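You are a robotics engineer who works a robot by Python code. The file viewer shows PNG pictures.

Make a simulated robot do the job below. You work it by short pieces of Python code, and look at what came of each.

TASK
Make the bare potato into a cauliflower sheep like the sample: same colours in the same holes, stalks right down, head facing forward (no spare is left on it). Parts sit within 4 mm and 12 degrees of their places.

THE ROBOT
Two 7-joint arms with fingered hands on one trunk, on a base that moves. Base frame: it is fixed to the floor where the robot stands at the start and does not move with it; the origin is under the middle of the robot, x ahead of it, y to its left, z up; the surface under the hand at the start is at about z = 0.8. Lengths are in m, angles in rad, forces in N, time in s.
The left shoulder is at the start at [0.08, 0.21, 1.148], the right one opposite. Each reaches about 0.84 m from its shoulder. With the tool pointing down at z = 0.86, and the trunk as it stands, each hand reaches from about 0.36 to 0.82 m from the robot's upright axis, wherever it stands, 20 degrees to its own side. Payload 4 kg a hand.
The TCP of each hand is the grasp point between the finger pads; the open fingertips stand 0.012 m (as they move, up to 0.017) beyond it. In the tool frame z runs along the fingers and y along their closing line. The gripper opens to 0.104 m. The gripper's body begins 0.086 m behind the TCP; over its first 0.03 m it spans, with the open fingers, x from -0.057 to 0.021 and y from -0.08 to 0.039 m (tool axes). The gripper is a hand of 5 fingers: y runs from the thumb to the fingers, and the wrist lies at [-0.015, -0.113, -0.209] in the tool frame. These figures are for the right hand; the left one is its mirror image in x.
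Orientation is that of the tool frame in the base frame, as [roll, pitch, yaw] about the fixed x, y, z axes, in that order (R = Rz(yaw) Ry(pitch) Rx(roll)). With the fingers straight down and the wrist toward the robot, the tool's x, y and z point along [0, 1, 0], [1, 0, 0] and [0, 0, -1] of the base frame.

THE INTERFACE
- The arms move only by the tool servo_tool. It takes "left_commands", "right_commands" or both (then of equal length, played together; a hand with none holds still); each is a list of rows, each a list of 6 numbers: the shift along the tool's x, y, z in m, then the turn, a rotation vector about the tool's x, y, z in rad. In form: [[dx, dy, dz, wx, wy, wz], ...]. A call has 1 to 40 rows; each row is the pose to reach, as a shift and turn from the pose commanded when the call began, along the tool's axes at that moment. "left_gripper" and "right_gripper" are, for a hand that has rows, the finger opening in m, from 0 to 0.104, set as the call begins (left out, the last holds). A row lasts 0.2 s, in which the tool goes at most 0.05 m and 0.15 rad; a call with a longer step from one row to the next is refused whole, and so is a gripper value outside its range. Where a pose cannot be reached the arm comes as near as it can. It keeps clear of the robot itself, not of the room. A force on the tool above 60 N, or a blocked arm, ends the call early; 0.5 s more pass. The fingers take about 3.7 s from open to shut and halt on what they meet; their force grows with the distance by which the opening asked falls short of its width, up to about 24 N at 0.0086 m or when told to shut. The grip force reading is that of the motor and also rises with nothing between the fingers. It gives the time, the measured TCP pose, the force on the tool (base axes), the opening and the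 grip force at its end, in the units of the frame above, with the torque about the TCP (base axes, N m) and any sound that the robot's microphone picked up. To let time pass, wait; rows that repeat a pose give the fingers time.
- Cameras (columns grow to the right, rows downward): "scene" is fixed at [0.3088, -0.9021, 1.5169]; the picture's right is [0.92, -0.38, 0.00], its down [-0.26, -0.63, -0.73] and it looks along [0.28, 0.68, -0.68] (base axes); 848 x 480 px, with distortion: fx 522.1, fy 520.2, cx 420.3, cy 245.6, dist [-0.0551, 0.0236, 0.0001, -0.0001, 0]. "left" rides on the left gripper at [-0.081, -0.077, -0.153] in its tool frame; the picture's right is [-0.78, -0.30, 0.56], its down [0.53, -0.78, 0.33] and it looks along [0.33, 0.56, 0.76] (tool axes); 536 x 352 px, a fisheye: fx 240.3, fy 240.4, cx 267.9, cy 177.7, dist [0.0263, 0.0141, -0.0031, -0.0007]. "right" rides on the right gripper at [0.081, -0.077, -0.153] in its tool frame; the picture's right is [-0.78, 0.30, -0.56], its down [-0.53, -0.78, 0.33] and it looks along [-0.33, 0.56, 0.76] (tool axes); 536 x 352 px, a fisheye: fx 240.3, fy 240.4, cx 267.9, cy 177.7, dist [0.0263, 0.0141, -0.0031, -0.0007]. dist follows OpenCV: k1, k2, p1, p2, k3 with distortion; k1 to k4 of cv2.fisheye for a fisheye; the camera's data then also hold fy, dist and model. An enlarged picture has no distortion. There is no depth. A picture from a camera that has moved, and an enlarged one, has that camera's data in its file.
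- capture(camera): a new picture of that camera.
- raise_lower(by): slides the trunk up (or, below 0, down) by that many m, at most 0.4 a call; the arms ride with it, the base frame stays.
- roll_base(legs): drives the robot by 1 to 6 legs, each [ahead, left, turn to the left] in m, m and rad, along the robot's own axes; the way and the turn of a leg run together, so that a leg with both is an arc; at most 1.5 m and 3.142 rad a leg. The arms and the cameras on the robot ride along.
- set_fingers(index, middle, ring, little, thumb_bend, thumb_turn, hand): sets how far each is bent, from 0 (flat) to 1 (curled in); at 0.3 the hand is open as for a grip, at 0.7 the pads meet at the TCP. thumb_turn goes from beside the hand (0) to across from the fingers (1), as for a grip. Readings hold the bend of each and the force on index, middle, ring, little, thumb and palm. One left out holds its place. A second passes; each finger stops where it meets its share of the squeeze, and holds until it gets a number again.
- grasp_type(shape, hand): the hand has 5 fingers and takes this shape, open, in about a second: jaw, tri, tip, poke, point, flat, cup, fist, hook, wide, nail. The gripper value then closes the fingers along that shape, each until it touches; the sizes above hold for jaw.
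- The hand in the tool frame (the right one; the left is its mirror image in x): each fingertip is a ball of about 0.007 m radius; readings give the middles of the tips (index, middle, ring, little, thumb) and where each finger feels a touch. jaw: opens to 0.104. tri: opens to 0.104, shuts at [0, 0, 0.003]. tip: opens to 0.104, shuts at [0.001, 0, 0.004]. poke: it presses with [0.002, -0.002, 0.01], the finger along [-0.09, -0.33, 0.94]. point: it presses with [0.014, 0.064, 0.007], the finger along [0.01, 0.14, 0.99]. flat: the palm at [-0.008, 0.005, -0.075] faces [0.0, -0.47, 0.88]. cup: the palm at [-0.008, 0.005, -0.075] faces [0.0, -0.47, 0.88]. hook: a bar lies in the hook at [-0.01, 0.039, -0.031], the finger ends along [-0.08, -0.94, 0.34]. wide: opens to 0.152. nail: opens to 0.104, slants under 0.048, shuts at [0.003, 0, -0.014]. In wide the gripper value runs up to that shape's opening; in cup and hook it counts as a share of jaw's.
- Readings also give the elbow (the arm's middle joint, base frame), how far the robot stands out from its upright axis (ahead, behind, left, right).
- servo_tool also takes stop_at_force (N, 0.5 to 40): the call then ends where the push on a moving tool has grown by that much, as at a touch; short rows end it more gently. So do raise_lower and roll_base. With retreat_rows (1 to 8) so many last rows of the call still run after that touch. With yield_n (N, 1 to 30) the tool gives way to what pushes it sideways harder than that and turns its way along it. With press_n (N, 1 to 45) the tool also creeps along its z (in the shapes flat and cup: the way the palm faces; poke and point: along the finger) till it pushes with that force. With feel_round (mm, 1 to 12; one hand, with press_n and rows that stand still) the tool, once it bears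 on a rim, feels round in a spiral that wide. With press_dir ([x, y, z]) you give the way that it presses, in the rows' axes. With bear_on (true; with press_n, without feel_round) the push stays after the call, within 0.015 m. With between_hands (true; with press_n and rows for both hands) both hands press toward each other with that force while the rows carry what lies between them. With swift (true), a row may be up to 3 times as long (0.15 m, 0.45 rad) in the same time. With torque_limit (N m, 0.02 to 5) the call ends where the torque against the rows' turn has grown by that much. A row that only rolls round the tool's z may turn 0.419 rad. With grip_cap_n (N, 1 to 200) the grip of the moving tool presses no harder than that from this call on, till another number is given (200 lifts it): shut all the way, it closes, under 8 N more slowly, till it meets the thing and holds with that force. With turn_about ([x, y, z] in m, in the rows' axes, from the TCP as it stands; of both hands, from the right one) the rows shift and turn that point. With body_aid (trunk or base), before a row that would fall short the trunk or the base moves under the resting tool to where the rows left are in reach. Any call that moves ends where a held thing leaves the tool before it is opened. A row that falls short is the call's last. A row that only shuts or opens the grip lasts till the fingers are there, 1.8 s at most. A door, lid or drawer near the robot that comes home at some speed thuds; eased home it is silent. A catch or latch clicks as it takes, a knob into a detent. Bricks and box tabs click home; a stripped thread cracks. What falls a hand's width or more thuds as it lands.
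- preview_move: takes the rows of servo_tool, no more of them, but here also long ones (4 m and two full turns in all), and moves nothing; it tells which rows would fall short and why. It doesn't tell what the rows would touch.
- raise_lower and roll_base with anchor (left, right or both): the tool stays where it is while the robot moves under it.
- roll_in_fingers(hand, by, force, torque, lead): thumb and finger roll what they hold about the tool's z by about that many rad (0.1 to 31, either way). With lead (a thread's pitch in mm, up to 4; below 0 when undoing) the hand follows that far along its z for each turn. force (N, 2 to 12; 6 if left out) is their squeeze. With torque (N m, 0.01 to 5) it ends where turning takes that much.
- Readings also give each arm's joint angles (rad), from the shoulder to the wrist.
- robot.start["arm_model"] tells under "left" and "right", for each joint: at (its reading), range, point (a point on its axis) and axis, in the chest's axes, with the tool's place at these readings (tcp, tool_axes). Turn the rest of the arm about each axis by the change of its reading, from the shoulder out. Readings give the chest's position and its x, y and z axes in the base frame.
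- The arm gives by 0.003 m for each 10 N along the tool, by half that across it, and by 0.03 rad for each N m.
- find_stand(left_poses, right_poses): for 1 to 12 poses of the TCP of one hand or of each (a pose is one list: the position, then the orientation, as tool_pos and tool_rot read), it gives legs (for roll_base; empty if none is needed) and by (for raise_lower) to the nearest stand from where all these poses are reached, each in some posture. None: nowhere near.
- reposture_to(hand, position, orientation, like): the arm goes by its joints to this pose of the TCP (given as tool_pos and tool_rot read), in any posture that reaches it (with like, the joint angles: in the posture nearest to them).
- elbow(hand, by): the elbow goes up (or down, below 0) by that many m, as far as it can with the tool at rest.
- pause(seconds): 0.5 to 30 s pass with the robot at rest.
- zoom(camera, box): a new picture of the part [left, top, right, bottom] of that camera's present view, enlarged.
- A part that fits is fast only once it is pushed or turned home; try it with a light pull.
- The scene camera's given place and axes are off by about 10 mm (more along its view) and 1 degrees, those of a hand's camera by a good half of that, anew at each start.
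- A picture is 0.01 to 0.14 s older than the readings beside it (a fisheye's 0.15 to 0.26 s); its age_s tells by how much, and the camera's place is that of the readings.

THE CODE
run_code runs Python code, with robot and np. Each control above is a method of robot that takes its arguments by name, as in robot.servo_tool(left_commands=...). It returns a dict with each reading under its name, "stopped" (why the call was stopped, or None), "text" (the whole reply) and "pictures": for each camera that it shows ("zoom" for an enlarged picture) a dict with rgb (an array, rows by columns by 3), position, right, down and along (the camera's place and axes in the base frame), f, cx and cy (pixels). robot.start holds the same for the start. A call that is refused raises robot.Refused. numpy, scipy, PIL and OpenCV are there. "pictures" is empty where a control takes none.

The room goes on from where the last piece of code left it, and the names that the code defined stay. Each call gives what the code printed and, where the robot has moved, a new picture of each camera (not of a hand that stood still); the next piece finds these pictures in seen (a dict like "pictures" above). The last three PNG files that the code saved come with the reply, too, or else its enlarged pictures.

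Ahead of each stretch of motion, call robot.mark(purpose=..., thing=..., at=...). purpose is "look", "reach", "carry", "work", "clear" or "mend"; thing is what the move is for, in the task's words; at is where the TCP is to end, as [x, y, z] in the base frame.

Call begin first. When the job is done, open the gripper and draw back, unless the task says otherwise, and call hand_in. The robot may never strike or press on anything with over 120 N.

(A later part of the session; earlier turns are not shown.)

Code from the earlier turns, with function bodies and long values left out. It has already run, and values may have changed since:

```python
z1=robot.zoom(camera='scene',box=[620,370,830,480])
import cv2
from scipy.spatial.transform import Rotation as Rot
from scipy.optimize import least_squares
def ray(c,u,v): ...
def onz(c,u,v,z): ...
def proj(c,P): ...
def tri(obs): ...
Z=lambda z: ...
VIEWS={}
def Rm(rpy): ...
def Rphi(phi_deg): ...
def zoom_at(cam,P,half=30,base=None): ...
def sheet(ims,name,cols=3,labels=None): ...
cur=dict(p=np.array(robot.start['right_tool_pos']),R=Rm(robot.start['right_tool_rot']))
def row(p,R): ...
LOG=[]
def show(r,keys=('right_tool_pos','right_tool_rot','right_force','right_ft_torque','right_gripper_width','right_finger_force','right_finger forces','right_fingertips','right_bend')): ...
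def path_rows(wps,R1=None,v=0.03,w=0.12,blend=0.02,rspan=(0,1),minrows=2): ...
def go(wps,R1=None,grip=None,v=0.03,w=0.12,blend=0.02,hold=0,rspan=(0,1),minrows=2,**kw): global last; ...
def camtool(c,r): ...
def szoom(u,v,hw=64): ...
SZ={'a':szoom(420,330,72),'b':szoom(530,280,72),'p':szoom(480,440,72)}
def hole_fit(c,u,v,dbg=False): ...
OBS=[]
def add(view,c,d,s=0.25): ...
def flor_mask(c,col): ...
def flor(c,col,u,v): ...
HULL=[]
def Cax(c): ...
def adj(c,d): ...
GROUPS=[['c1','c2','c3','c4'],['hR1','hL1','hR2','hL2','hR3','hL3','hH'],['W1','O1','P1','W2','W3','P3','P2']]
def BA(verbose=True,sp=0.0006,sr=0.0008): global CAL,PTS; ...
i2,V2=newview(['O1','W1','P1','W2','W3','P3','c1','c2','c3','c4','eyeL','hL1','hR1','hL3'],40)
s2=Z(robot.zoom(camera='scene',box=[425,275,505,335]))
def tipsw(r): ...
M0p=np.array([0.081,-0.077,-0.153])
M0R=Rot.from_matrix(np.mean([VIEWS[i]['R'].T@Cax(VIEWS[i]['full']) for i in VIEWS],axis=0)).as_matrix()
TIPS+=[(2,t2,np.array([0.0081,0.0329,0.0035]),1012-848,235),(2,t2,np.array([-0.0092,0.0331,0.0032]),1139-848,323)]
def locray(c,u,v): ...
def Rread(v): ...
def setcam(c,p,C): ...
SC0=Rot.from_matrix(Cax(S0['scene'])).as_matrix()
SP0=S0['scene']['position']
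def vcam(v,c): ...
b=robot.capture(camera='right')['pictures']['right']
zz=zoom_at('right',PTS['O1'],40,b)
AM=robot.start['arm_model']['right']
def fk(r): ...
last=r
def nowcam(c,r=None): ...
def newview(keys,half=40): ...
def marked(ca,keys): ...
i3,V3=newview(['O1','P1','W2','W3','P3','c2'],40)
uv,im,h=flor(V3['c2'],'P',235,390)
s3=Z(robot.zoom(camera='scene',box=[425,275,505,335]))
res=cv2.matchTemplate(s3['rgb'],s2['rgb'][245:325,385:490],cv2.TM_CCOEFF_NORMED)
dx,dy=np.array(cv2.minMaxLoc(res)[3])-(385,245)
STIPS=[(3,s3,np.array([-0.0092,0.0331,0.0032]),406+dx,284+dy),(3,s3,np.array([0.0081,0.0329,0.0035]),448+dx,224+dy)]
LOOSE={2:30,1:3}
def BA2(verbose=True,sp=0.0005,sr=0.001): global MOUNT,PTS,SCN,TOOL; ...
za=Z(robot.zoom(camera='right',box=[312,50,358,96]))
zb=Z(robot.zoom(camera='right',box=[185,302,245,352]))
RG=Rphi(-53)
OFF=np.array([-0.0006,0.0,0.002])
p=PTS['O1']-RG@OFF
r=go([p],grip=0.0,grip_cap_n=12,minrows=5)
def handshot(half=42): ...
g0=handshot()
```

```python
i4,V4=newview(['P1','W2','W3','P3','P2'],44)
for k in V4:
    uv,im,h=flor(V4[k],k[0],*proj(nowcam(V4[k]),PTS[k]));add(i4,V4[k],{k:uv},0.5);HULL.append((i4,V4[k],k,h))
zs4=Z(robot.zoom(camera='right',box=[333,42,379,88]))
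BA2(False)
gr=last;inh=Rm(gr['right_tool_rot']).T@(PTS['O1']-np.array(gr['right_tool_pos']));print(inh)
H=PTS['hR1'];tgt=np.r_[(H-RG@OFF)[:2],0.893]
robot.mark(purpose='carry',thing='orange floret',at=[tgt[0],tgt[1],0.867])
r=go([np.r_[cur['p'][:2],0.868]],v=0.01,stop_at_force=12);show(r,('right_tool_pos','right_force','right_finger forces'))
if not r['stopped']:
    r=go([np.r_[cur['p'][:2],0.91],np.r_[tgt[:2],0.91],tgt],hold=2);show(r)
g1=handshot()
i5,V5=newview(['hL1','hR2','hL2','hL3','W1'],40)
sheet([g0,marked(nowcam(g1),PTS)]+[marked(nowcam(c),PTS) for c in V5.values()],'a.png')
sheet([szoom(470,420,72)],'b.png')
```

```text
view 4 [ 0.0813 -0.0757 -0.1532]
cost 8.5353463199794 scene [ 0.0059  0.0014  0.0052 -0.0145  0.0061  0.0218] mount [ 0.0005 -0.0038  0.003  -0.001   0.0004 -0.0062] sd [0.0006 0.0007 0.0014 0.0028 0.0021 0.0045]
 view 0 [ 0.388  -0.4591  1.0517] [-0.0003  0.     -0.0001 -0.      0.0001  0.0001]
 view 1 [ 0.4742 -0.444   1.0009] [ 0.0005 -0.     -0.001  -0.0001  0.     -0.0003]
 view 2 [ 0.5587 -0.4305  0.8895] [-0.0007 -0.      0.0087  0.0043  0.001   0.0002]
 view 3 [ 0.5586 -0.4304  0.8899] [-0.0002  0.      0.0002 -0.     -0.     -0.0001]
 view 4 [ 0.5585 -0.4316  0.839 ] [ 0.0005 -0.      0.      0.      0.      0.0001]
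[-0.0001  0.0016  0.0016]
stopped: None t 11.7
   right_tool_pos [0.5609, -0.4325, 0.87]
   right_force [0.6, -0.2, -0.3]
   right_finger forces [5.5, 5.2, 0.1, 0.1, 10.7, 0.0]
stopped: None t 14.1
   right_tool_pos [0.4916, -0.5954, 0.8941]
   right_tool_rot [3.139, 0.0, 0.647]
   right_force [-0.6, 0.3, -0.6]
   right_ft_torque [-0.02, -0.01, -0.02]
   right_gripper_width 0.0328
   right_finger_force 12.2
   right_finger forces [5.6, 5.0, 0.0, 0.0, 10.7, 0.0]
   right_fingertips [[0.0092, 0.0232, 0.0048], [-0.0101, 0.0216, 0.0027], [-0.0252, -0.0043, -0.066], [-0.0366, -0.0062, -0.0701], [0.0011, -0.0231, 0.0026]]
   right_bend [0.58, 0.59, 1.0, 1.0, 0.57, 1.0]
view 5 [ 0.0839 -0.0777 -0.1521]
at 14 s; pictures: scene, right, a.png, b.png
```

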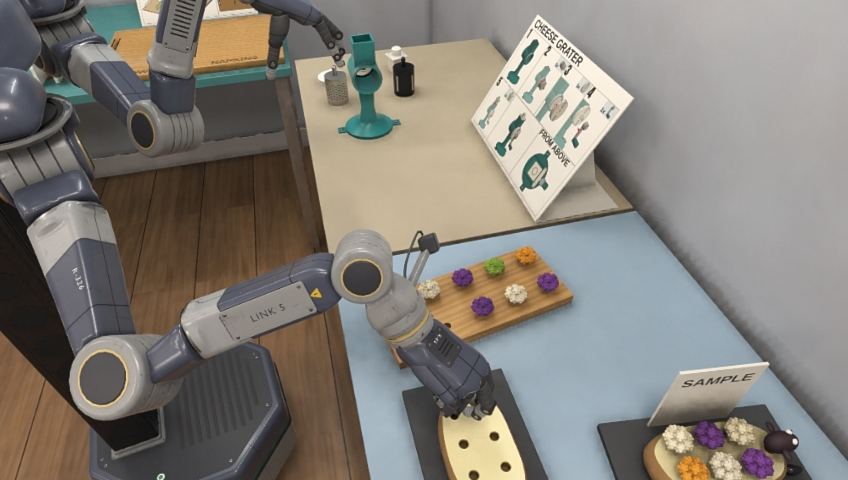

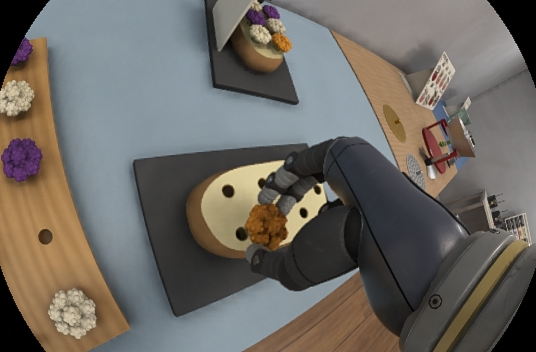

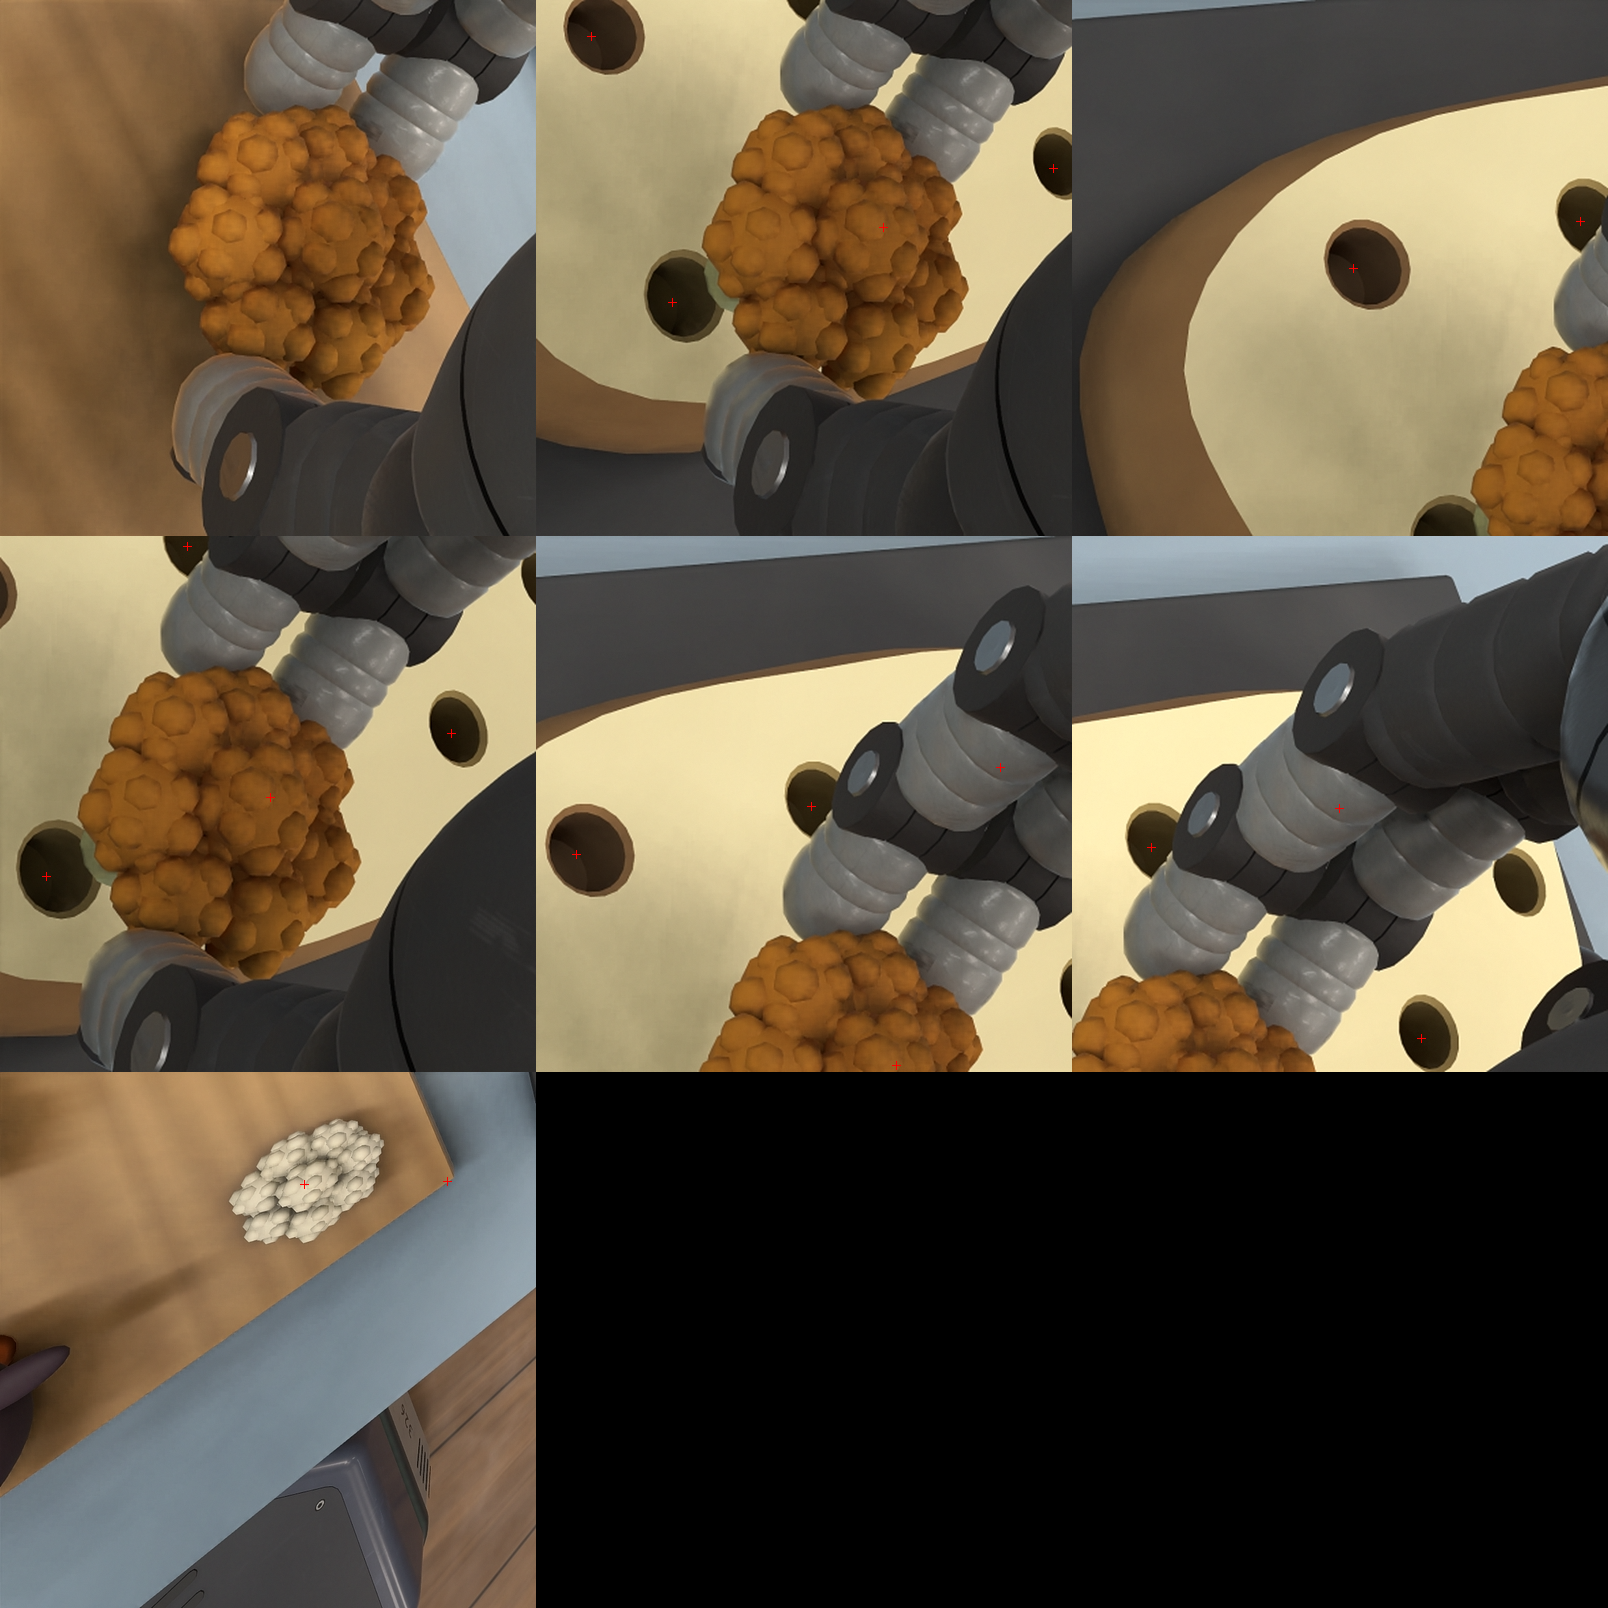

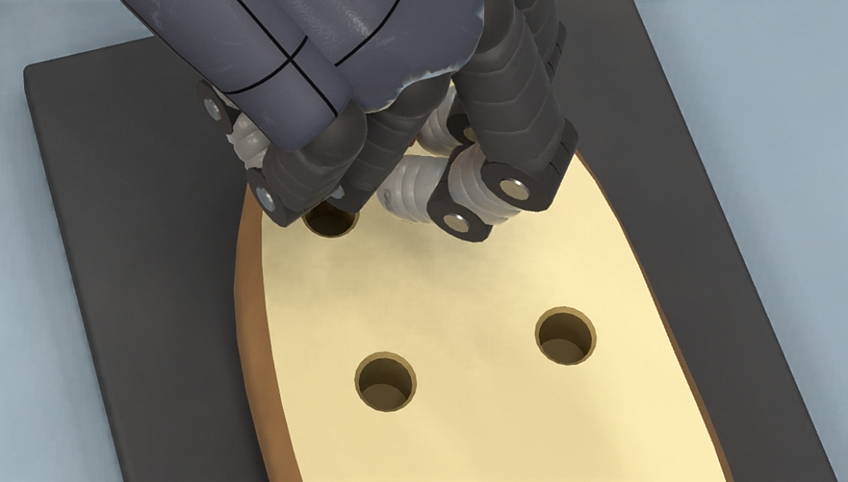

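```python
def circ_fit(ca,P0,r0=0.0071,sign=1,span=0.003,dbg=None):
    # rim of a hole on the plane z=P0[2]; robust to partial cover. returns centre, radius, inlier share
    g=cv2.GaussianBlur(ca['rgb'][...,1].astype(np.float32),(0,0),0.8);P=np.array(P0,float)
    from scipy.ndimage import map_coordinates
    C=Cax(ca)
    def pr(Q):
        q=(Q-ca['position'])@C;return ca['cx']+ca['f']*q[...,0]/q[...,2],ca['cy']+ca['f']*q[...,1]/q[...,2]
    th=np.linspace(0,2*np.pi,90,endpoint=False);U=np.c_[np.cos(th),np.sin(th),0*th]
    def val(Q):
        u,v=pr(Q);return map_coordinates(g,[v,u],order=1,mode='nearest')
    best=None
    hi=np.percentile(val(P+U*(r0+span+0.001)),65)
    for step,n in ((span/10,10),(0.00005,6)):
        cands=[]
        for dx in np.arange(-n,n+1)*step:
            for dy in np.arange(-n,n+1)*step:
                Q=P+[dx,dy,0];a=val(Q+U*(r0+0.0003));b_=val(Q+U*(r0-0.0003))
                s=np.clip(a-b_,0,hi*0.3)*(a>0.8*hi)
                cands.append((s.mean(),dx,dy,(s>hi*0.08).mean()))
        best=max(cands);P=P+[best[1],best[2],0]
    return P,best[3]
for nm,c,uv in (('hL1',V5['hL1'],(295,264)),('hR3',V5['hR2'],(458,193)),('hH',V5['hL3'],(447,347))):
    e=hole_fit(c,*uv);P=np.array([onz(nowcam(c),*p,0.8483) for p in e[3]]);print(nm,e[:3],P.mean(0),np.linalg.norm(P-P.mean(0),axis=1).mean())
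    if nm=='hH': PTS['hH']=onz(nowcam(c),447,347,0.8483)
for nm,c in (('hL1',V5['hL1']),('hR3',V5['hR2']),('hH',V5['hL3']),('hR1',g1),('hL2',V5['hL2'])):
    P,q=circ_fit(nowcam(c),PTS[nm]);uv=proj(nowcam(c),P);print(nm,P,q,uv,P-PTS[nm]);add(i5,c,{nm:uv},0.15)
add(i5,V5['W1'],dict(c1=(454,106)),0.4)
BA2(sp=0.0008)
for v in VIEWS: print(v,VIEWS[v]['R'].T@(VIEWS[v]['full']['position']-vcam(v,{})['position']))
```

```text
Traceback (most recent call last):
  File "code17", line 24, in <module>
    e=hole_fit(c,*uv);P=np.array([onz(nowcam(c),*p,0.8483) for p in e[3]]);print(nm,e[:3],P.mean(0),np.linalg.norm(P-P.mean(0),axis=1).mean())
                                                                    ~^^^
TypeError: 'NoneType' object is not subscriptable
at 14 s; pictures: none, as the robot has not moved
```

```python
e=hole_fit(SZ['p'],326,262);P=np.array([onz(vcam('s',SZ['p']),*p,0.8483) for p in e[3]]);print('rim r',np.linalg.norm(P-P.mean(0),axis=1).mean())
PTS['hH']=onz(nowcam(V5['hL3']),447,347,0.8483)
for nm,c in (('hL1',V5['hL1']),('hR3',V5['hR2']),('hH',V5['hL3']),('hR1',g1),('hL2',V5['hL2'])):
    P,q=circ_fit(nowcam(c),PTS[nm],r0=0.0067);uv=proj(nowcam(c),P);print(nm,P,q,uv,P-PTS[nm]);add(i5,c,{nm:uv},0.15)
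add(i5,V5['W1'],dict(c1=(454,106)),0.4)
BA2(sp=0.0008)
for v in VIEWS: print(v,VIEWS[v]['R'].T@(VIEWS[v]['full']['position']-vcam(v,{})['position']))
```

```text
rim r 0.006960982109870147
hL1 [ 0.5333 -0.6048  0.8486] 0.5 [297.92   263.5266] [-0.0003 -0.0029  0.    ]
hR3 [ 0.4776 -0.6814  0.8486] 0.5444444444444444 [456.8692 192.3681] [ 0.0001 -0.0019  0.    ]
hH [ 0.4923 -0.7223  0.8483] 0.5333333333333333 [449.0764 345.8112] [ 0.     -0.0007  0.    ]
hR1 [ 0.4912 -0.5971  0.8486] 0.5444444444444444 [147.375  297.1458] [-0.0002 -0.0021  0.    ]
hL2 [ 0.5269 -0.6463  0.8486] 0.5333333333333333 [283.2744 264.5041] [ 0.0002 -0.0021  0.    ]
cost 14.449436830009713 scene [ 0.006  -0.0009  0.0002 -0.0167  0.0055  0.0207] mount [-0.0001 -0.0039  0.0012 -0.0009  0.0027 -0.0077] sd [0.0006 0.0007 0.0012 0.0027 0.0022 0.0036]
 view 0 [ 0.388  -0.4591  1.0517] [-0.0008 -0.      0.0001 -0.      0.0001  0.0003]
 view 1 [ 0.4742 -0.444   1.0009] [ 0.0002 -0.0006 -0.0008  0.0001 -0.0014  0.0001]
 view 2 [ 0.5587 -0.4305  0.8895] [-0.0005 -0.0004  0.0087  0.0038  0.0007  0.0002]
 view 3 [ 0.5586 -0.4304  0.8899] [-0.0001 -0.0003  0.0005 -0.0001 -0.     -0.0002]
 view 4 [ 0.5585 -0.4316  0.839 ] [ 0.0006 -0.0004 -0.0002  0.      0.0001  0.0001]
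 view 5 [ 0.4916 -0.5954  0.8941] [ 0.0002  0.0009 -0.0002 -0.      0.0001 -0.0002]
O1 [ 0.5593 -0.4332  0.837 ] [(0, 0.04), (1, 0.18), ('s', 0.19), (2, 0.03), (3, 0.01)]
P1 [ 0.6246 -0.4322  0.837 ] [(0, 0.13), (1, 0.2), ('s', 0.06), (2, 0.09), (3, 0.08), (4, 0.1)]
P2 [ 0.7554 -0.4303  0.837 ] [(0, 0.3), (1, 0.25), ('s', 0.27), (2, 0.17), (3, 0.19), (4, 0.1)]
P3 [ 0.6235 -0.3597  0.837 ] [(0, 0.64), (1, 0.11), ('s', 0.08), (2, 0.04), (3, 0.1), (4, 0.24)]
W1 [ 0.4941 -0.4341  0.837 ] [(0, 0.08), (1, 0.15), ('s', 0.1)]
W2 [ 0.6902 -0.4313  0.8371] [(0, 0.25), (1, 0.21), ('s', 0.27), (2, 0.02), (3, 0.07), (4, 0.23)]
W3 [ 0.5583 -0.3606  0.837 ] [(0, 0.47), (1, 0.09), ('s', 0.15), (2, 0.04), (3, 0.05), (4, 0.33)]
c1 [ 0.4599 -0.469   0.8199] [('s', 0.09), (0, 0.17), (1, 0.1), (5, 0.3)]
c2 [ 0.7897 -0.4643  0.8198] [('s', 0.18), (0, 0.08), (1, 0.02), (2, 0.01)]
c3 [ 0.7873 -0.3247  0.8198] [('s', 0.3), (0, 0.11), (1, 0.04), (2, 0.14)]
c4 [ 0.4578 -0.3294  0.8198] [('s', 0.24), (0, 0.11), (1, 0.13)]
earL [ 0.4865 -0.3816  0.8479] [('s', 0.31), (0, 0.07), (1, 0.08)]
earR [ 0.486  -0.3435  0.8473] [('s', 0.08), (0, 0.18), (1, 0.17)]
eyeL [ 0.4699 -0.3693  0.8496] [('s', 0.22), (0, 0.17), (1, 0.13)]
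eyeR [ 0.4692 -0.3561  0.8501] [(0, 0.1), (1, 0.1)]
hH [ 0.4922 -0.7219  0.8484] [(5, 0.0)]
hL1 [ 0.5337 -0.6031  0.8486] [('s', 0.09), (0, 0.1), (1, 0.01), (5, 0.29)]
hL2 [ 0.527  -0.6455  0.8483] [('s', 0.1), (5, 0.16)]
hL3 [ 0.52   -0.6881  0.8484] [('s', 0.0)]
hR1 [ 0.4912 -0.5961  0.8484] [('s', 0.05), (0, 0.09), (5, 0.17)]
hR2 [ 0.4843 -0.6386  0.8484] [('s', 0.0)]
hR3 [ 0.4774 -0.6811  0.8484] [('s', 0.02), (5, 0.04)]
tips [ 0.3245  0.0608 -0.005   0.0097 -0.0124  0.0004  0.0795  0.2666 -0.0126  0.1567 -0.3288  0.0181  0.4771  0.1112 -0.0531 -0.2152  0.2758 -0.0108]
0 [-0.001  -0.0011 -0.0001]
1 [-0.0006 -0.0042 -0.0008]
2 [-0.0005 -0.0039  0.0082]
3 [-0.001  -0.0034 -0.0002]
4 [-0.0016 -0.003  -0.0001]
5 [ 0.0003 -0.0038  0.0009]
at 14 s; pictures: none, as the robot has not moved
```

```python
OBS[:]=[o for o in OBS if not(o[0]==i5 and o[2][0]=='h')]
RIM=0.00695
for nm,c in (('hL1',V5['hL1']),('hR3',V5['hR2']),('hH',V5['hL3']),('hR1',g1),('hL2',V5['hL2'])):
    P,q=circ_fit(nowcam(c),PTS[nm],r0=RIM);uv=proj(nowcam(c),P);print(nm,P,q,uv,P-PTS[nm]);add(i5,c,{nm:uv},0.15)
b=VIEWS[i5]['full'];PTS['bO1']=np.r_[PTS['O1'][:2],0.8199]
cb=zoom_at('right',PTS['bO1'],20,nowcam(b))
zs5=Z(robot.zoom(camera='right',box=[240,2,300,62]))
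tipz=zoom_at('right',np.array([0,0,0.036]),22,setcam(b,*MOUNT))
BA2(False,sp=0.0008)
print({k:PTS[k] for k in PTS if k[0]=='h'})
def circle(im,ca,P,r,R=np.eye(3),col=(255,0,0)):
    pts=np.array([proj(ca,np.array(P)+R@np.array([r*np.cos(t),r*np.sin(t),0])) for t in np.linspace(0,2*np.pi,40)])
    cv2.polylines(im,[np.round(pts*16).astype(np.int32)],True,col,1,cv2.LINE_AA,4)
inh=TOOL[4][1].T@(PTS['O1']-TOOL[4][0]);print('in hand',inh,'hole in tool',TOOL[5][1].T@(PTS['hR1']-TOOL[5][0]))
im=tipz['rgb'].copy();circle(im,setcam(tipz,*MOUNT),inh+[0,0,0.031],0.0055)
sheet([im,marked(vcam(5,cb),['bO1']),zs5,zs4],'a.png',cols=2)
for col,obs in (('O',[(vcam('s',Z(z1)),296,420),(vcam(5,zs5),380,370),(vcam(4,zs4),330,200),(vcam(3,za),380,280)]),):
    o=[(c,*flor(c,col,u,v)[0]) for c,u,v in obs];print([x[1:] for x in o]);print(tri(o[:2]),tri(o))
```

```text
hL1 [ 0.5335 -0.604   0.8486] 1.0 [295.0304 263.7473] [-0.0001 -0.0009  0.    ]
hR3 [ 0.4772 -0.6825  0.8484] 1.0 [458.0887 191.5254] [-0.0002 -0.0013  0.    ]
hH [ 0.4924 -0.7225  0.8484] 0.8111111111111111 [447.0471 345.0131] [ 0.0001 -0.0006  0.    ]
hR1 [ 0.4911 -0.5972  0.8484] 0.8111111111111111 [148.3232 295.2313] [-0.0001 -0.0011  0.    ]
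hL2 [ 0.5269 -0.6466  0.8483] 0.5555555555555556 [284.0555 264.6638] [-0.0001 -0.0011  0.    ]
cost 10.40260844183235 scene [ 0.0061  0.0002  0.0002 -0.0152  0.0055  0.0212] mount [ 0.0002 -0.0038  0.0012 -0.0008  0.0015 -0.0066] sd [0.0006 0.0007 0.0012 0.0027 0.0022 0.0036]
 view 0 [ 0.388  -0.4591  1.0517] [-0.0007 -0.0002  0.0002 -0.0002  0.      0.0004]
 view 1 [ 0.4742 -0.444   1.0009] [ 0.0002 -0.0007 -0.0008  0.0003 -0.0007  0.0002]
 view 2 [ 0.5587 -0.4305  0.8895] [-0.0004 -0.0004  0.0088  0.0041  0.0017  0.0003]
 view 3 [ 0.5586 -0.4304  0.8899] [-0.0001 -0.0002  0.0004 -0.0001 -0.     -0.0001]
 view 4 [ 0.5585 -0.4316  0.839 ] [ 0.0007 -0.0003 -0.0003  0.      0.0001  0.0001]
 view 5 [ 0.4916 -0.5954  0.8941] [ 0.0001  0.001  -0.0002  0.0001 -0.0001 -0.0004]
{'hL1': array([ 0.5337, -0.603 ,  0.8484]), 'hL2': array([ 0.5269, -0.6455,  0.8483]), 'hL3': array([ 0.5199, -0.688 ,  0.8484]), 'hR1': array([ 0.4912, -0.596 ,  0.8484]), 'hR2': array([ 0.4843, -0.6386,  0.8484]), 'hR3': array([ 0.4773, -0.6811,  0.8484]), 'hH': array([ 0.4924, -0.7212,  0.8484])}
in hand [-0.0005  0.001   0.0016] hole in tool [-0.0014  0.0009  0.0455]
[(297.2016046681254, 422.50902990517864), (347.5925990472871, 378.02909259904726), (383.5693814500756, 247.6299327329696), (375.0673084893483, 275.71061138939217)]
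(array([ 0.7264, -0.7962,  0.8637]), [0.00022118689637007016, 0.0002211868963699375]) (array([ 0.7259, -0.7961,  0.8642]), [0.00039577934931559665, 0.0004939344865671326, 0.0009773122535344572, 0.0005091546465544183])
at 14 s; pictures: a.png
```

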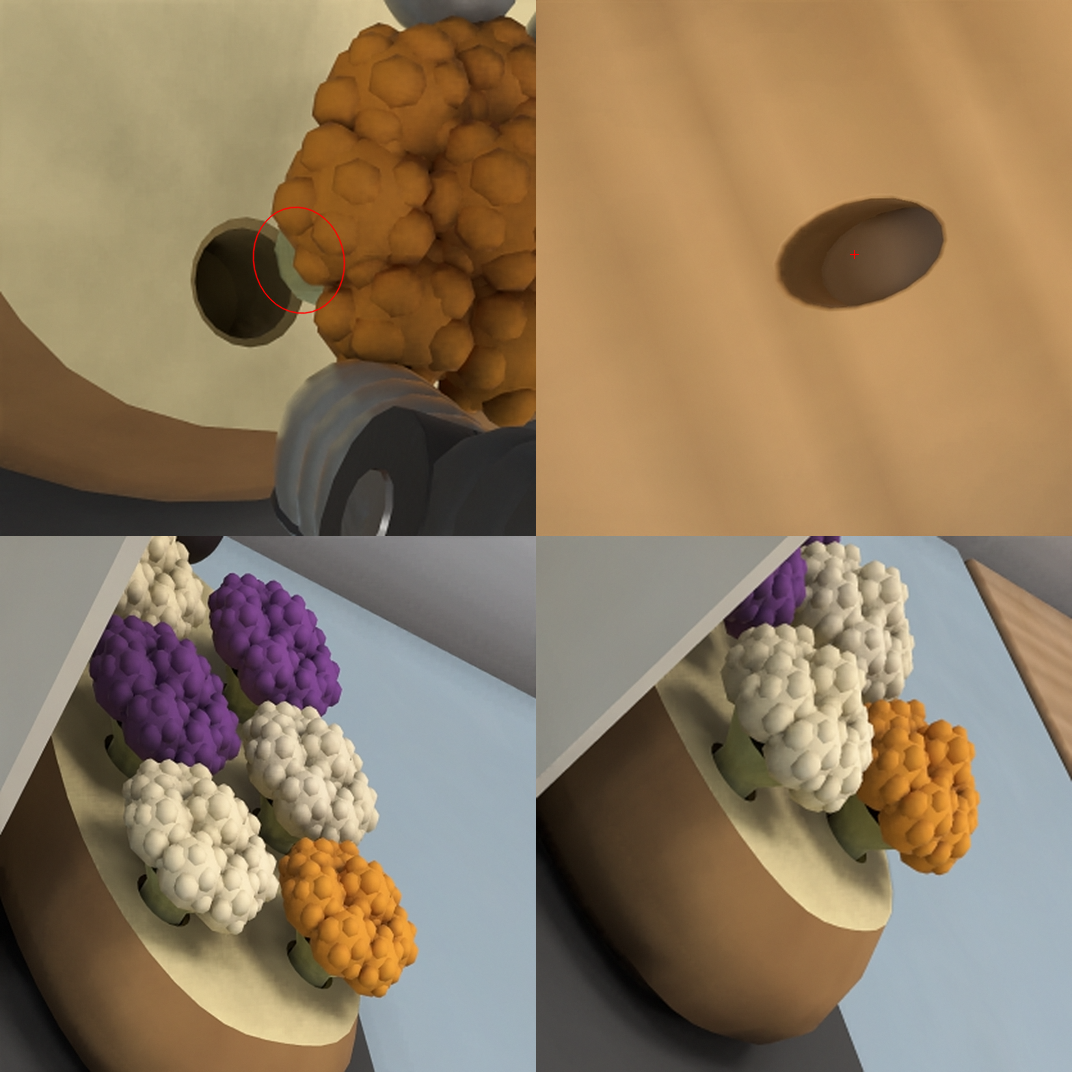

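```python
print(cur['p'],last['right_tool_pos'])
d=PTS['hR1']-(TOOL[5][0]+TOOL[5][1]@(inh+[0,0,0.027]));print(d)
dz=0.8656-last['right_tool_pos'][2]
p0=cur['p'].copy()
K=('right_tool_pos','right_tool_rot','right_force','right_mean force','right_ft_torque','right_gripper_width','right_finger forces')
r=go([p0+[d[0],d[1],-0.008],p0+[d[0],d[1],dz]],v=0.005,blend=0.003,hold=2,stop_at_force=6);show(r,K)
print([l for l in r['text'].split('\n') if not l.startswith(('left_','right_','chest','stands','robot x','trunk'))])
g2=handshot();sheet([g1,g2],'a.png')
```

```text
[ 0.4918 -0.5946  0.893 ] [0.4916, -0.5954, 0.8941]
[-0.0007 -0.0005 -0.0169]
stopped: None t 16.5
   right_tool_pos [0.4907, -0.595, 0.8652]
   right_tool_rot [3.139, 0.002, 0.647]
   right_force [1.0, 0.6, -0.2]
   right_mean force [-0.04, 0.01, 0.16]
   right_ft_torque [-0.04, -0.02, -0.01]
   right_gripper_width 0.0328
   right_finger forces [5.6, 5.0, 0.0, 0.0, 10.7, 0.1]
['clock: 16.5', "right joints allow a turn about the tool's z of: [1.745, -1.745]"]
at 17 s; pictures: scene, right, a.png
```

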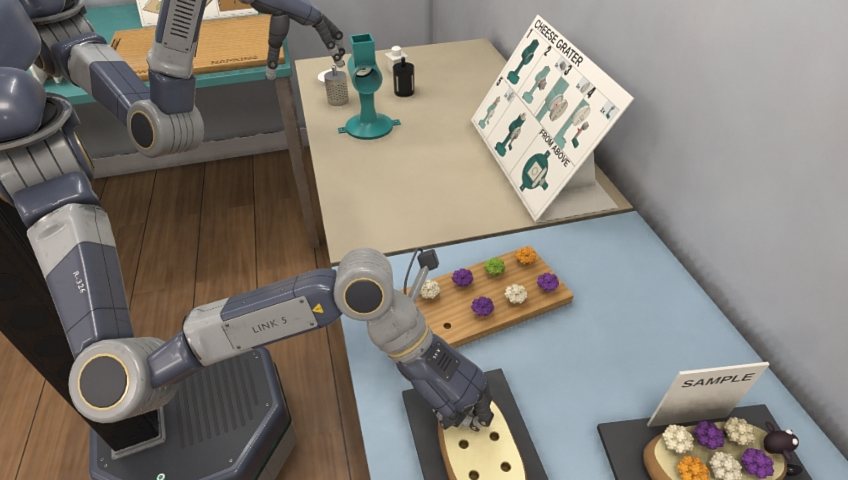

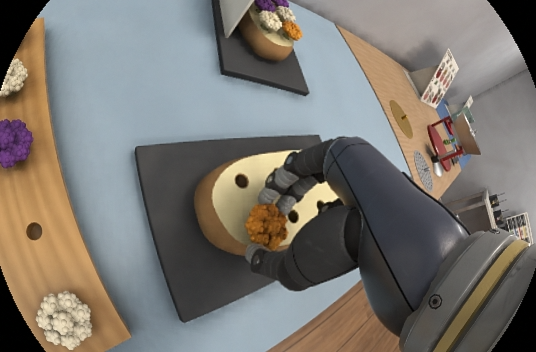

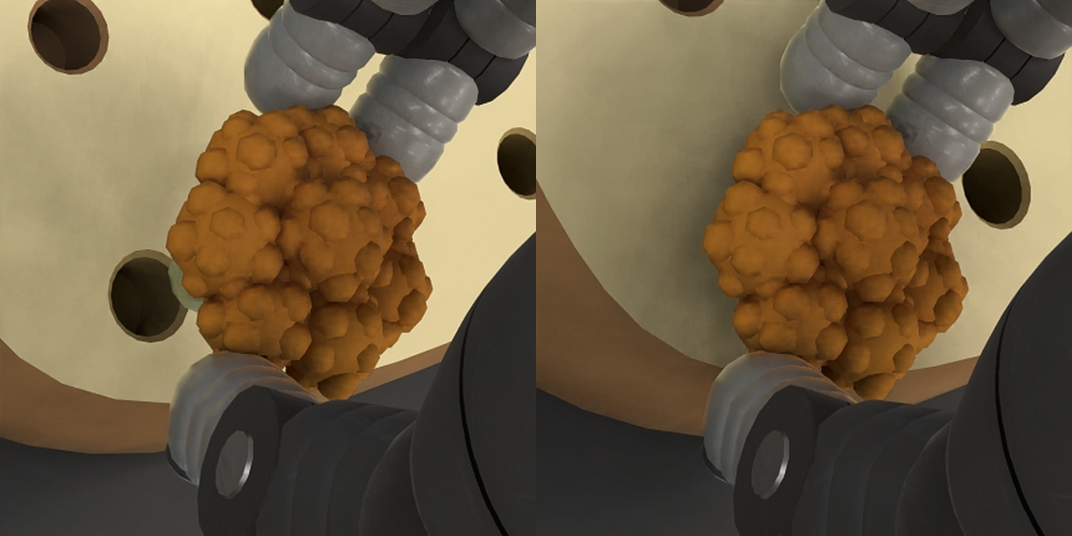

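```python
def extra(r): print([l for l in r['text'].split('\n') if not l.startswith(('left_','right_','chest','stands','robot x','trunk','right joints'))])
robot.mark(purpose='work',thing='orange floret',at=[0.491,-0.595,0.863])
r=go([cur['p']+[0,0,-0.005]],v=0.001,hold=1,stop_at_force=4);show(r,K);extra(r)
g3=handshot();sheet([g2,g3],'a.png')
```

```text
stopped: stopped in row 6 (right hand): the force on the tool changed by as much as was asked; the commanded pose now lies on the row's line, as far along as the tool got t 18.1
   right_tool_pos [0.4903, -0.5952, 0.8647]
   right_tool_rot [3.139, 0.0, 0.647]
   right_force [-0.2, 0.8, 0.7]
   right_mean force None
   right_ft_torque [0.02, -0.04, 0.02]
   right_gripper_width 0.0325
   right_finger forces [5.7, 5.3, 0.0, 0.0, 10.9, 0.0]
['clock: 18.1', "stopped in row 6 (right hand): the force on the tool changed by as much as was asked; the commanded pose now lies on the row's line, as far along as the tool got"]
at 18 s; pictures: scene, a.png
```

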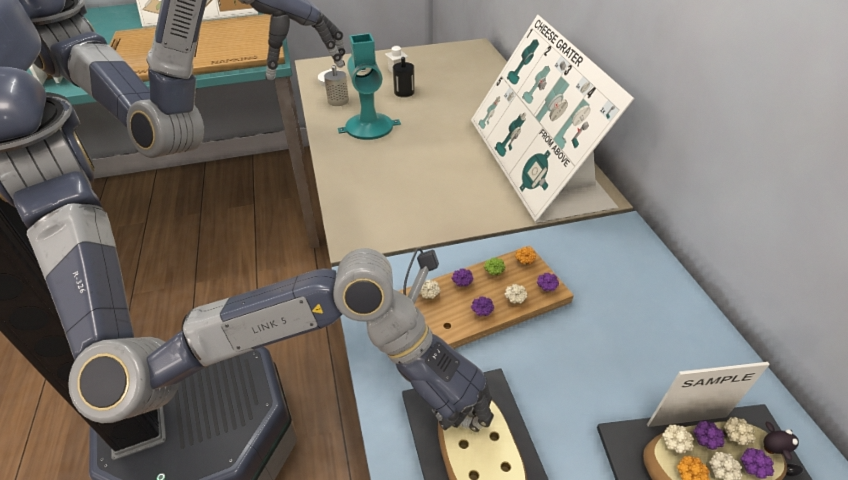

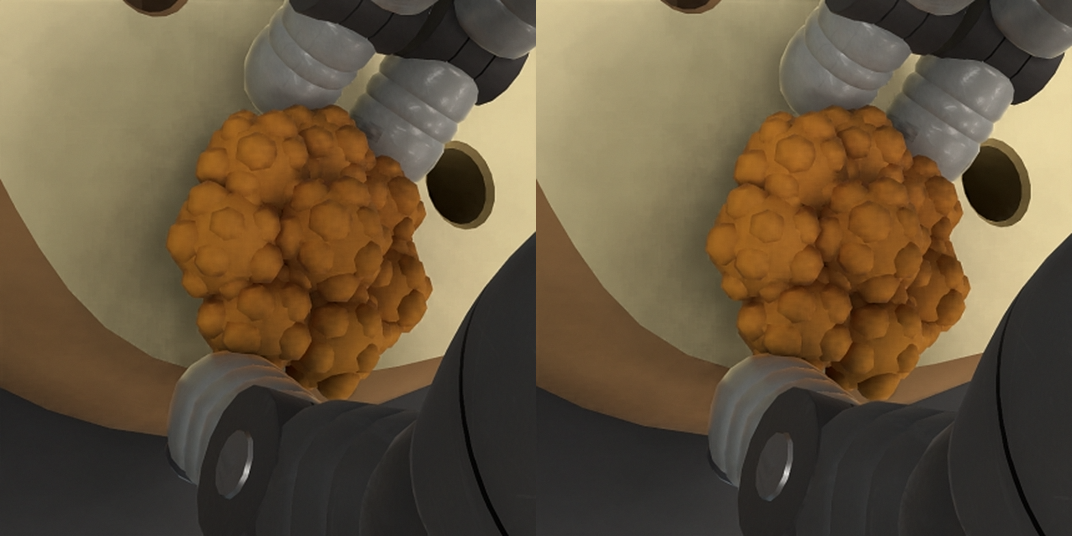

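```python
ca=vcam('s',SZ['p']);im=SZ['p']['rgb'].copy()
circle(im,ca,PTS['hR3']-[0,0,0.012],0.0058);circle(im,ca,PTS['hL3']-[0,0,0.014],0.0058);circle(im,ca,PTS['hR2']-[0,0,0.001],0.0058)
depth_im=cv2.resize(im[220:482,280:620],None,fx=2,fy=2)
OPEN=0.049
def release(name,w=OPEN):
    robot.mark(purpose='clear',thing=name,at=[cur['p'][0],cur['p'][1],0.91])
    r=go([cur['p']],grip=w,minrows=3);show(r,('right_tool_pos','right_force','right_gripper_width','right_finger forces'));return r
def reach(key,name,zt=0.915,zh=0.866):
    p=PTS[key]-RG@OFF
    robot.mark(purpose='reach',thing=name,at=p.tolist())
    r=go([np.r_[cur['p'][:2],zt],np.r_[p[:2],zt-0.005],np.r_[p[:2],zh]],RG,hold=2);show(r,K);extra(r);return r
def see_floret(key,half=44):
    b=robot.capture(camera='right')['pictures']['right'];c=zoom_at('right',PTS[key],half,nowcam(b));ca=nowcam(c)
    uv,im,h=flor(c,key[0],*proj(ca,PTS[key]));P=onz(ca,*uv,PTS[key][2]);print(key,'seen at',P,'diff',P-PTS[key]);return P,im
OFF=np.array([-0.0004,0.0005,0.002])
release('orange floret')
reach('W1','white floret',zh=0.875)
P,im=see_floret('W1')
sp_=szoom(480,430,72)
sheet([im,depth_im],'a.png');sheet([marked(vcam('s',sp_),[PTS['hR1']+[0,0,0.015],'hL1','hR2','hL2','hR3','hL3'])],'b.png')
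```

```text
stopped: None t 19.7
   right_tool_pos [0.4902, -0.5948, 0.8638]
   right_force [0.4, 0.7, 0.0]
   right_gripper_width 0.0488
   right_finger forces [0.1, 0.0, 0.0, 0.1, 0.0, 0.0]
stopped: None t 22.3
   right_tool_pos [0.4937, -0.4336, 0.8736]
   right_tool_rot [3.142, 0.002, 0.646]
   right_force [0.2, 0.3, -0.6]
   right_mean force [0.06, 0.07, 0.46]
   right_ft_torque [0.01, -0.05, 0.03]
   right_gripper_width 0.0488
   right_finger forces [0.0, 0.0, 0.0, 0.1, 0.1, 0.0]
['clock: 22.3']
W1 seen at [ 0.4939 -0.4351  0.8371] diff [-0.0002 -0.0011  0.    ]
at 22 s; pictures: scene, right, a.png, b.png
```

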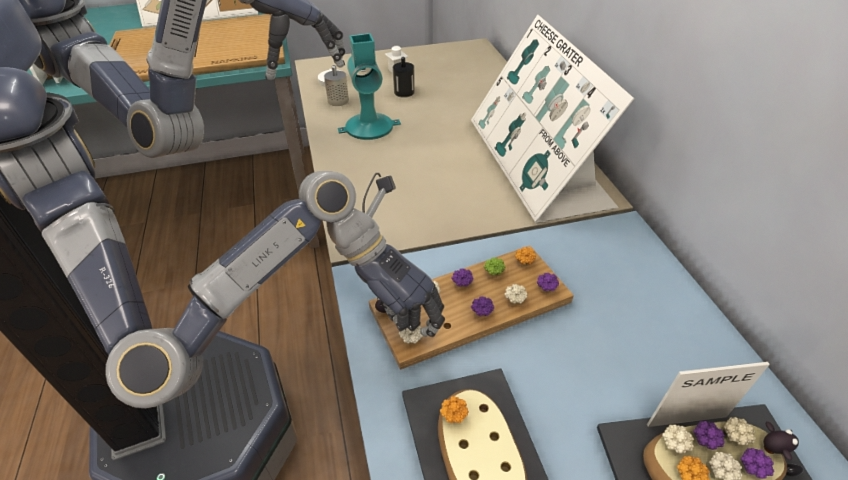

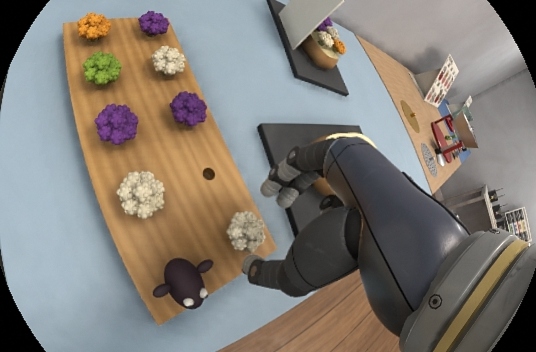

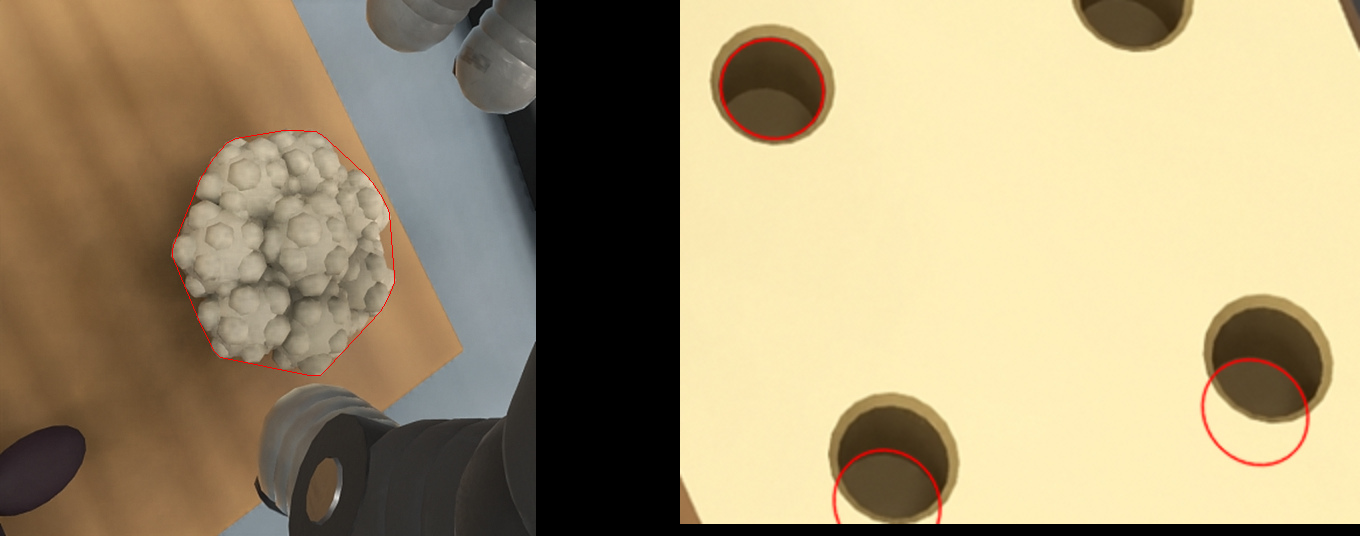

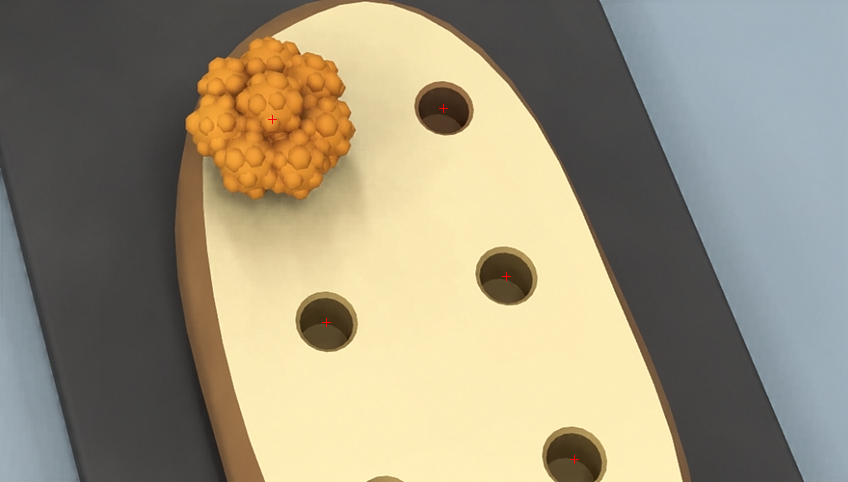

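```python
def sync(): cur['p']=np.array(last['right_tool_pos'])
def pick(key,P,name):
    global inh,g0
    sync();p=P-RG@OFF
    robot.mark(purpose='reach',thing=name,at=p.tolist())
    r=go([p],RG,v=0.015)
    if r['stopped']: show(r,K);return False
    r=go([p],grip=0.0,grip_cap_n=12,minrows=4);show(r,K+('right_fingertips','right_touch'));extra(r)
    inh=Rm(r['right_tool_rot']).T@(P-np.array(r['right_tool_pos']));print('in hand',inh)
    g0=handshot();f=r['right_finger forces']
    return (not r['stopped']) and min(f[0],f[1])>2 and 0.028<r['right_gripper_width']<0.038
def carry(hole,name,zt=0.915,zh=0.889):
    tgt=np.r_[(PTS[hole]+[0,-0.0008,0]-RG@inh)[:2],zh]
    robot.mark(purpose='carry',thing=name,at=[tgt[0],tgt[1],0.865])
    r=go([np.r_[cur['p'][:2],zt],np.r_[tgt[:2],zt],tgt],v=0.025,hold=2);show(r,K);extra(r);return r
def see_hole(hole,others=()):
    global g1
    b=robot.capture(camera='right')['pictures']['right'];ds=[]
    for k in (hole,)+tuple(others):
        c=zoom_at('right',PTS[k],24,nowcam(b));P,q=circ_fit(nowcam(c),PTS[k],r0=RIM);print(k,P-PTS[k],q)
        if q>0.45: ds.append(P-PTS[k])
    H=PTS[hole]+np.mean(ds,axis=0)
    g1=handshot()
    tz=zoom_at('right',np.array([0,0,0.036]),22,setcam(b,*MOUNT));im=tz['rgb'].copy()
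    circle(im,setcam(tz,*MOUNT),inh+[0,0,0.027],0.0055);circle(im,nowcam(tz),H,RIM,col=(0,0,255))
    d=H-(np.array(last['right_tool_pos'])+Rm(last['right_tool_rot'])@(inh+[0,0,0.027]));print('tip to hole',d)
    sheet([g0,g1,im],'a.png');return d
if pick('W1',P,'white floret'):
    carry('hL1','white floret');d=see_hole('hL1',('hL3','hR2'))
```

```text
stopped: None t 25.2
   right_tool_pos [0.4948, -0.4344, 0.8396]
   right_tool_rot [3.142, 0.002, 0.646]
   right_force [0.7, -0.6, 0.3]
   right_mean force [0.06, -0.11, 0.02]
   right_ft_torque [0.0, -0.01, 0.0]
   right_gripper_width 0.032
   right_finger forces [5.4, 4.8, 0.0, 0.1, 10.0, 0.0]
   right_fingertips [[0.0093, 0.0223, 0.004], [-0.0092, 0.0213, 0.0034], [-0.0238, -0.0071, -0.0629], [-0.0361, -0.0069, -0.069], [0.0006, -0.0254, 0.0025]]
Traceback (most recent call last):
  File "code23", line 29, in <module>
    if pick('W1',P,'white floret'):
       ~~~~^^^^^^^^^^^^^^^^^^^^^^^
  File "code23", line 9, in pick
    r=go([p],grip=0.0,grip_cap_n=12,minrows=4);show(r,K+('right_fingertips','right_touch'));extra(r)
                                               ~~~~^^^^^^^^^^^^^^^^^^^^^^^^^^^^^^^^^^^^^^^^
  File "code5", line 6, in show
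    for k in keys: print('  ',k,np.array(r[k]).tolist() if k in r else None)
                                ~~~~~~~~^^^^^^
ValueError: setting an array element with a sequence. The requested array has an inhomogeneous shape after 1 dimensions. The detected shape was (5,) + inhomogeneous part.
at 25 s; pictures: scene, right
```

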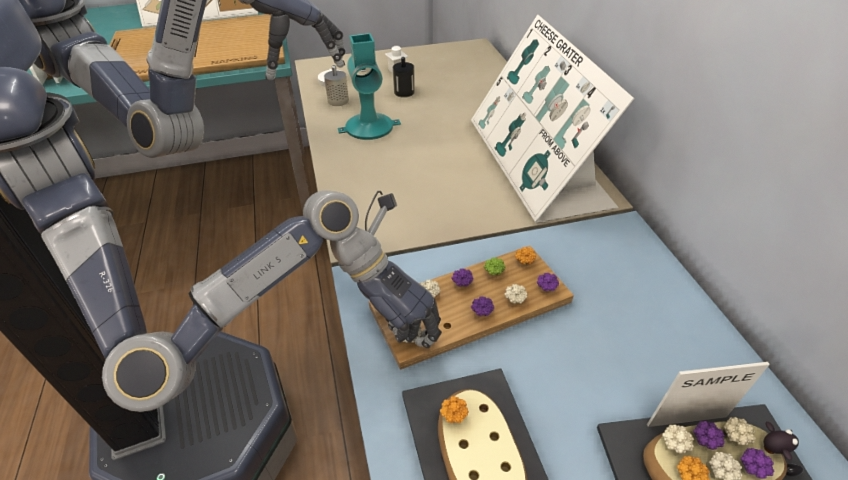

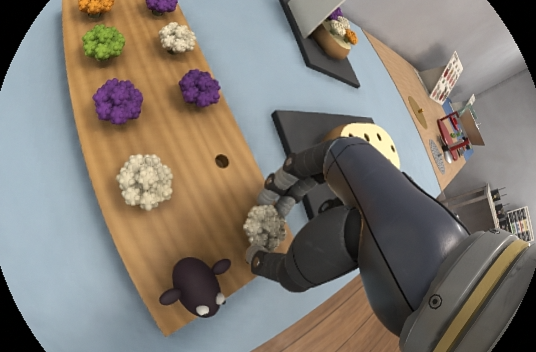

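```python
def show(r,keys=K):
    print('stopped:',r['stopped'],'t',r.get('clock'))
    print('   '+' | '.join(f"{k[6:]} {r.get(k)}" for k in keys))
inh=Rm(last['right_tool_rot']).T@(P-np.array(last['right_tool_pos']));print('in hand',inh);g0=handshot()
PTS['head']=np.array([0.479,-0.3627,0.842])
i6,V6=newview(['head','W3','P1','hH'],46)
V6['hH']=zoom_at('right',PTS['hH'],26,nowcam(VIEWS[i6]['full']))
sheet([marked(nowcam(V6['head']),PTS),marked(nowcam(V6['hH']),PTS)],'b.png')
carry('hL1','white floret');d=see_hole('hL1',('hL3','hR2'))
```

```text
in hand [-0.0012  0.0001  0.0025]
view 6 [ 0.0819 -0.0781 -0.1535]
stopped: None t 28.5
   tool_pos [0.5338, -0.6029, 0.8892] | tool_rot [-3.141, 0.0, 0.645] | force [0.0, 0.7, 0.1] | mean force [-0.01, -0.25, -0.19] | ft_torque [0.0, 0.0, 0.0] | gripper_width 0.032 | finger forces [5.3, 4.7, 0.0, 0.0, 10.0, 0.0]
['clock: 28.5']
hL1 [-0.0009 -0.      0.    ] 0.7555555555555555
hL3 [-0.0008  0.0005  0.    ] 1.0
hR2 [0.0033 0.0003 0.    ] 0.26666666666666666
tip to hole [-0.0001  0.0008 -0.0113]
at 29 s; pictures: scene, right, b.png, a.png
```

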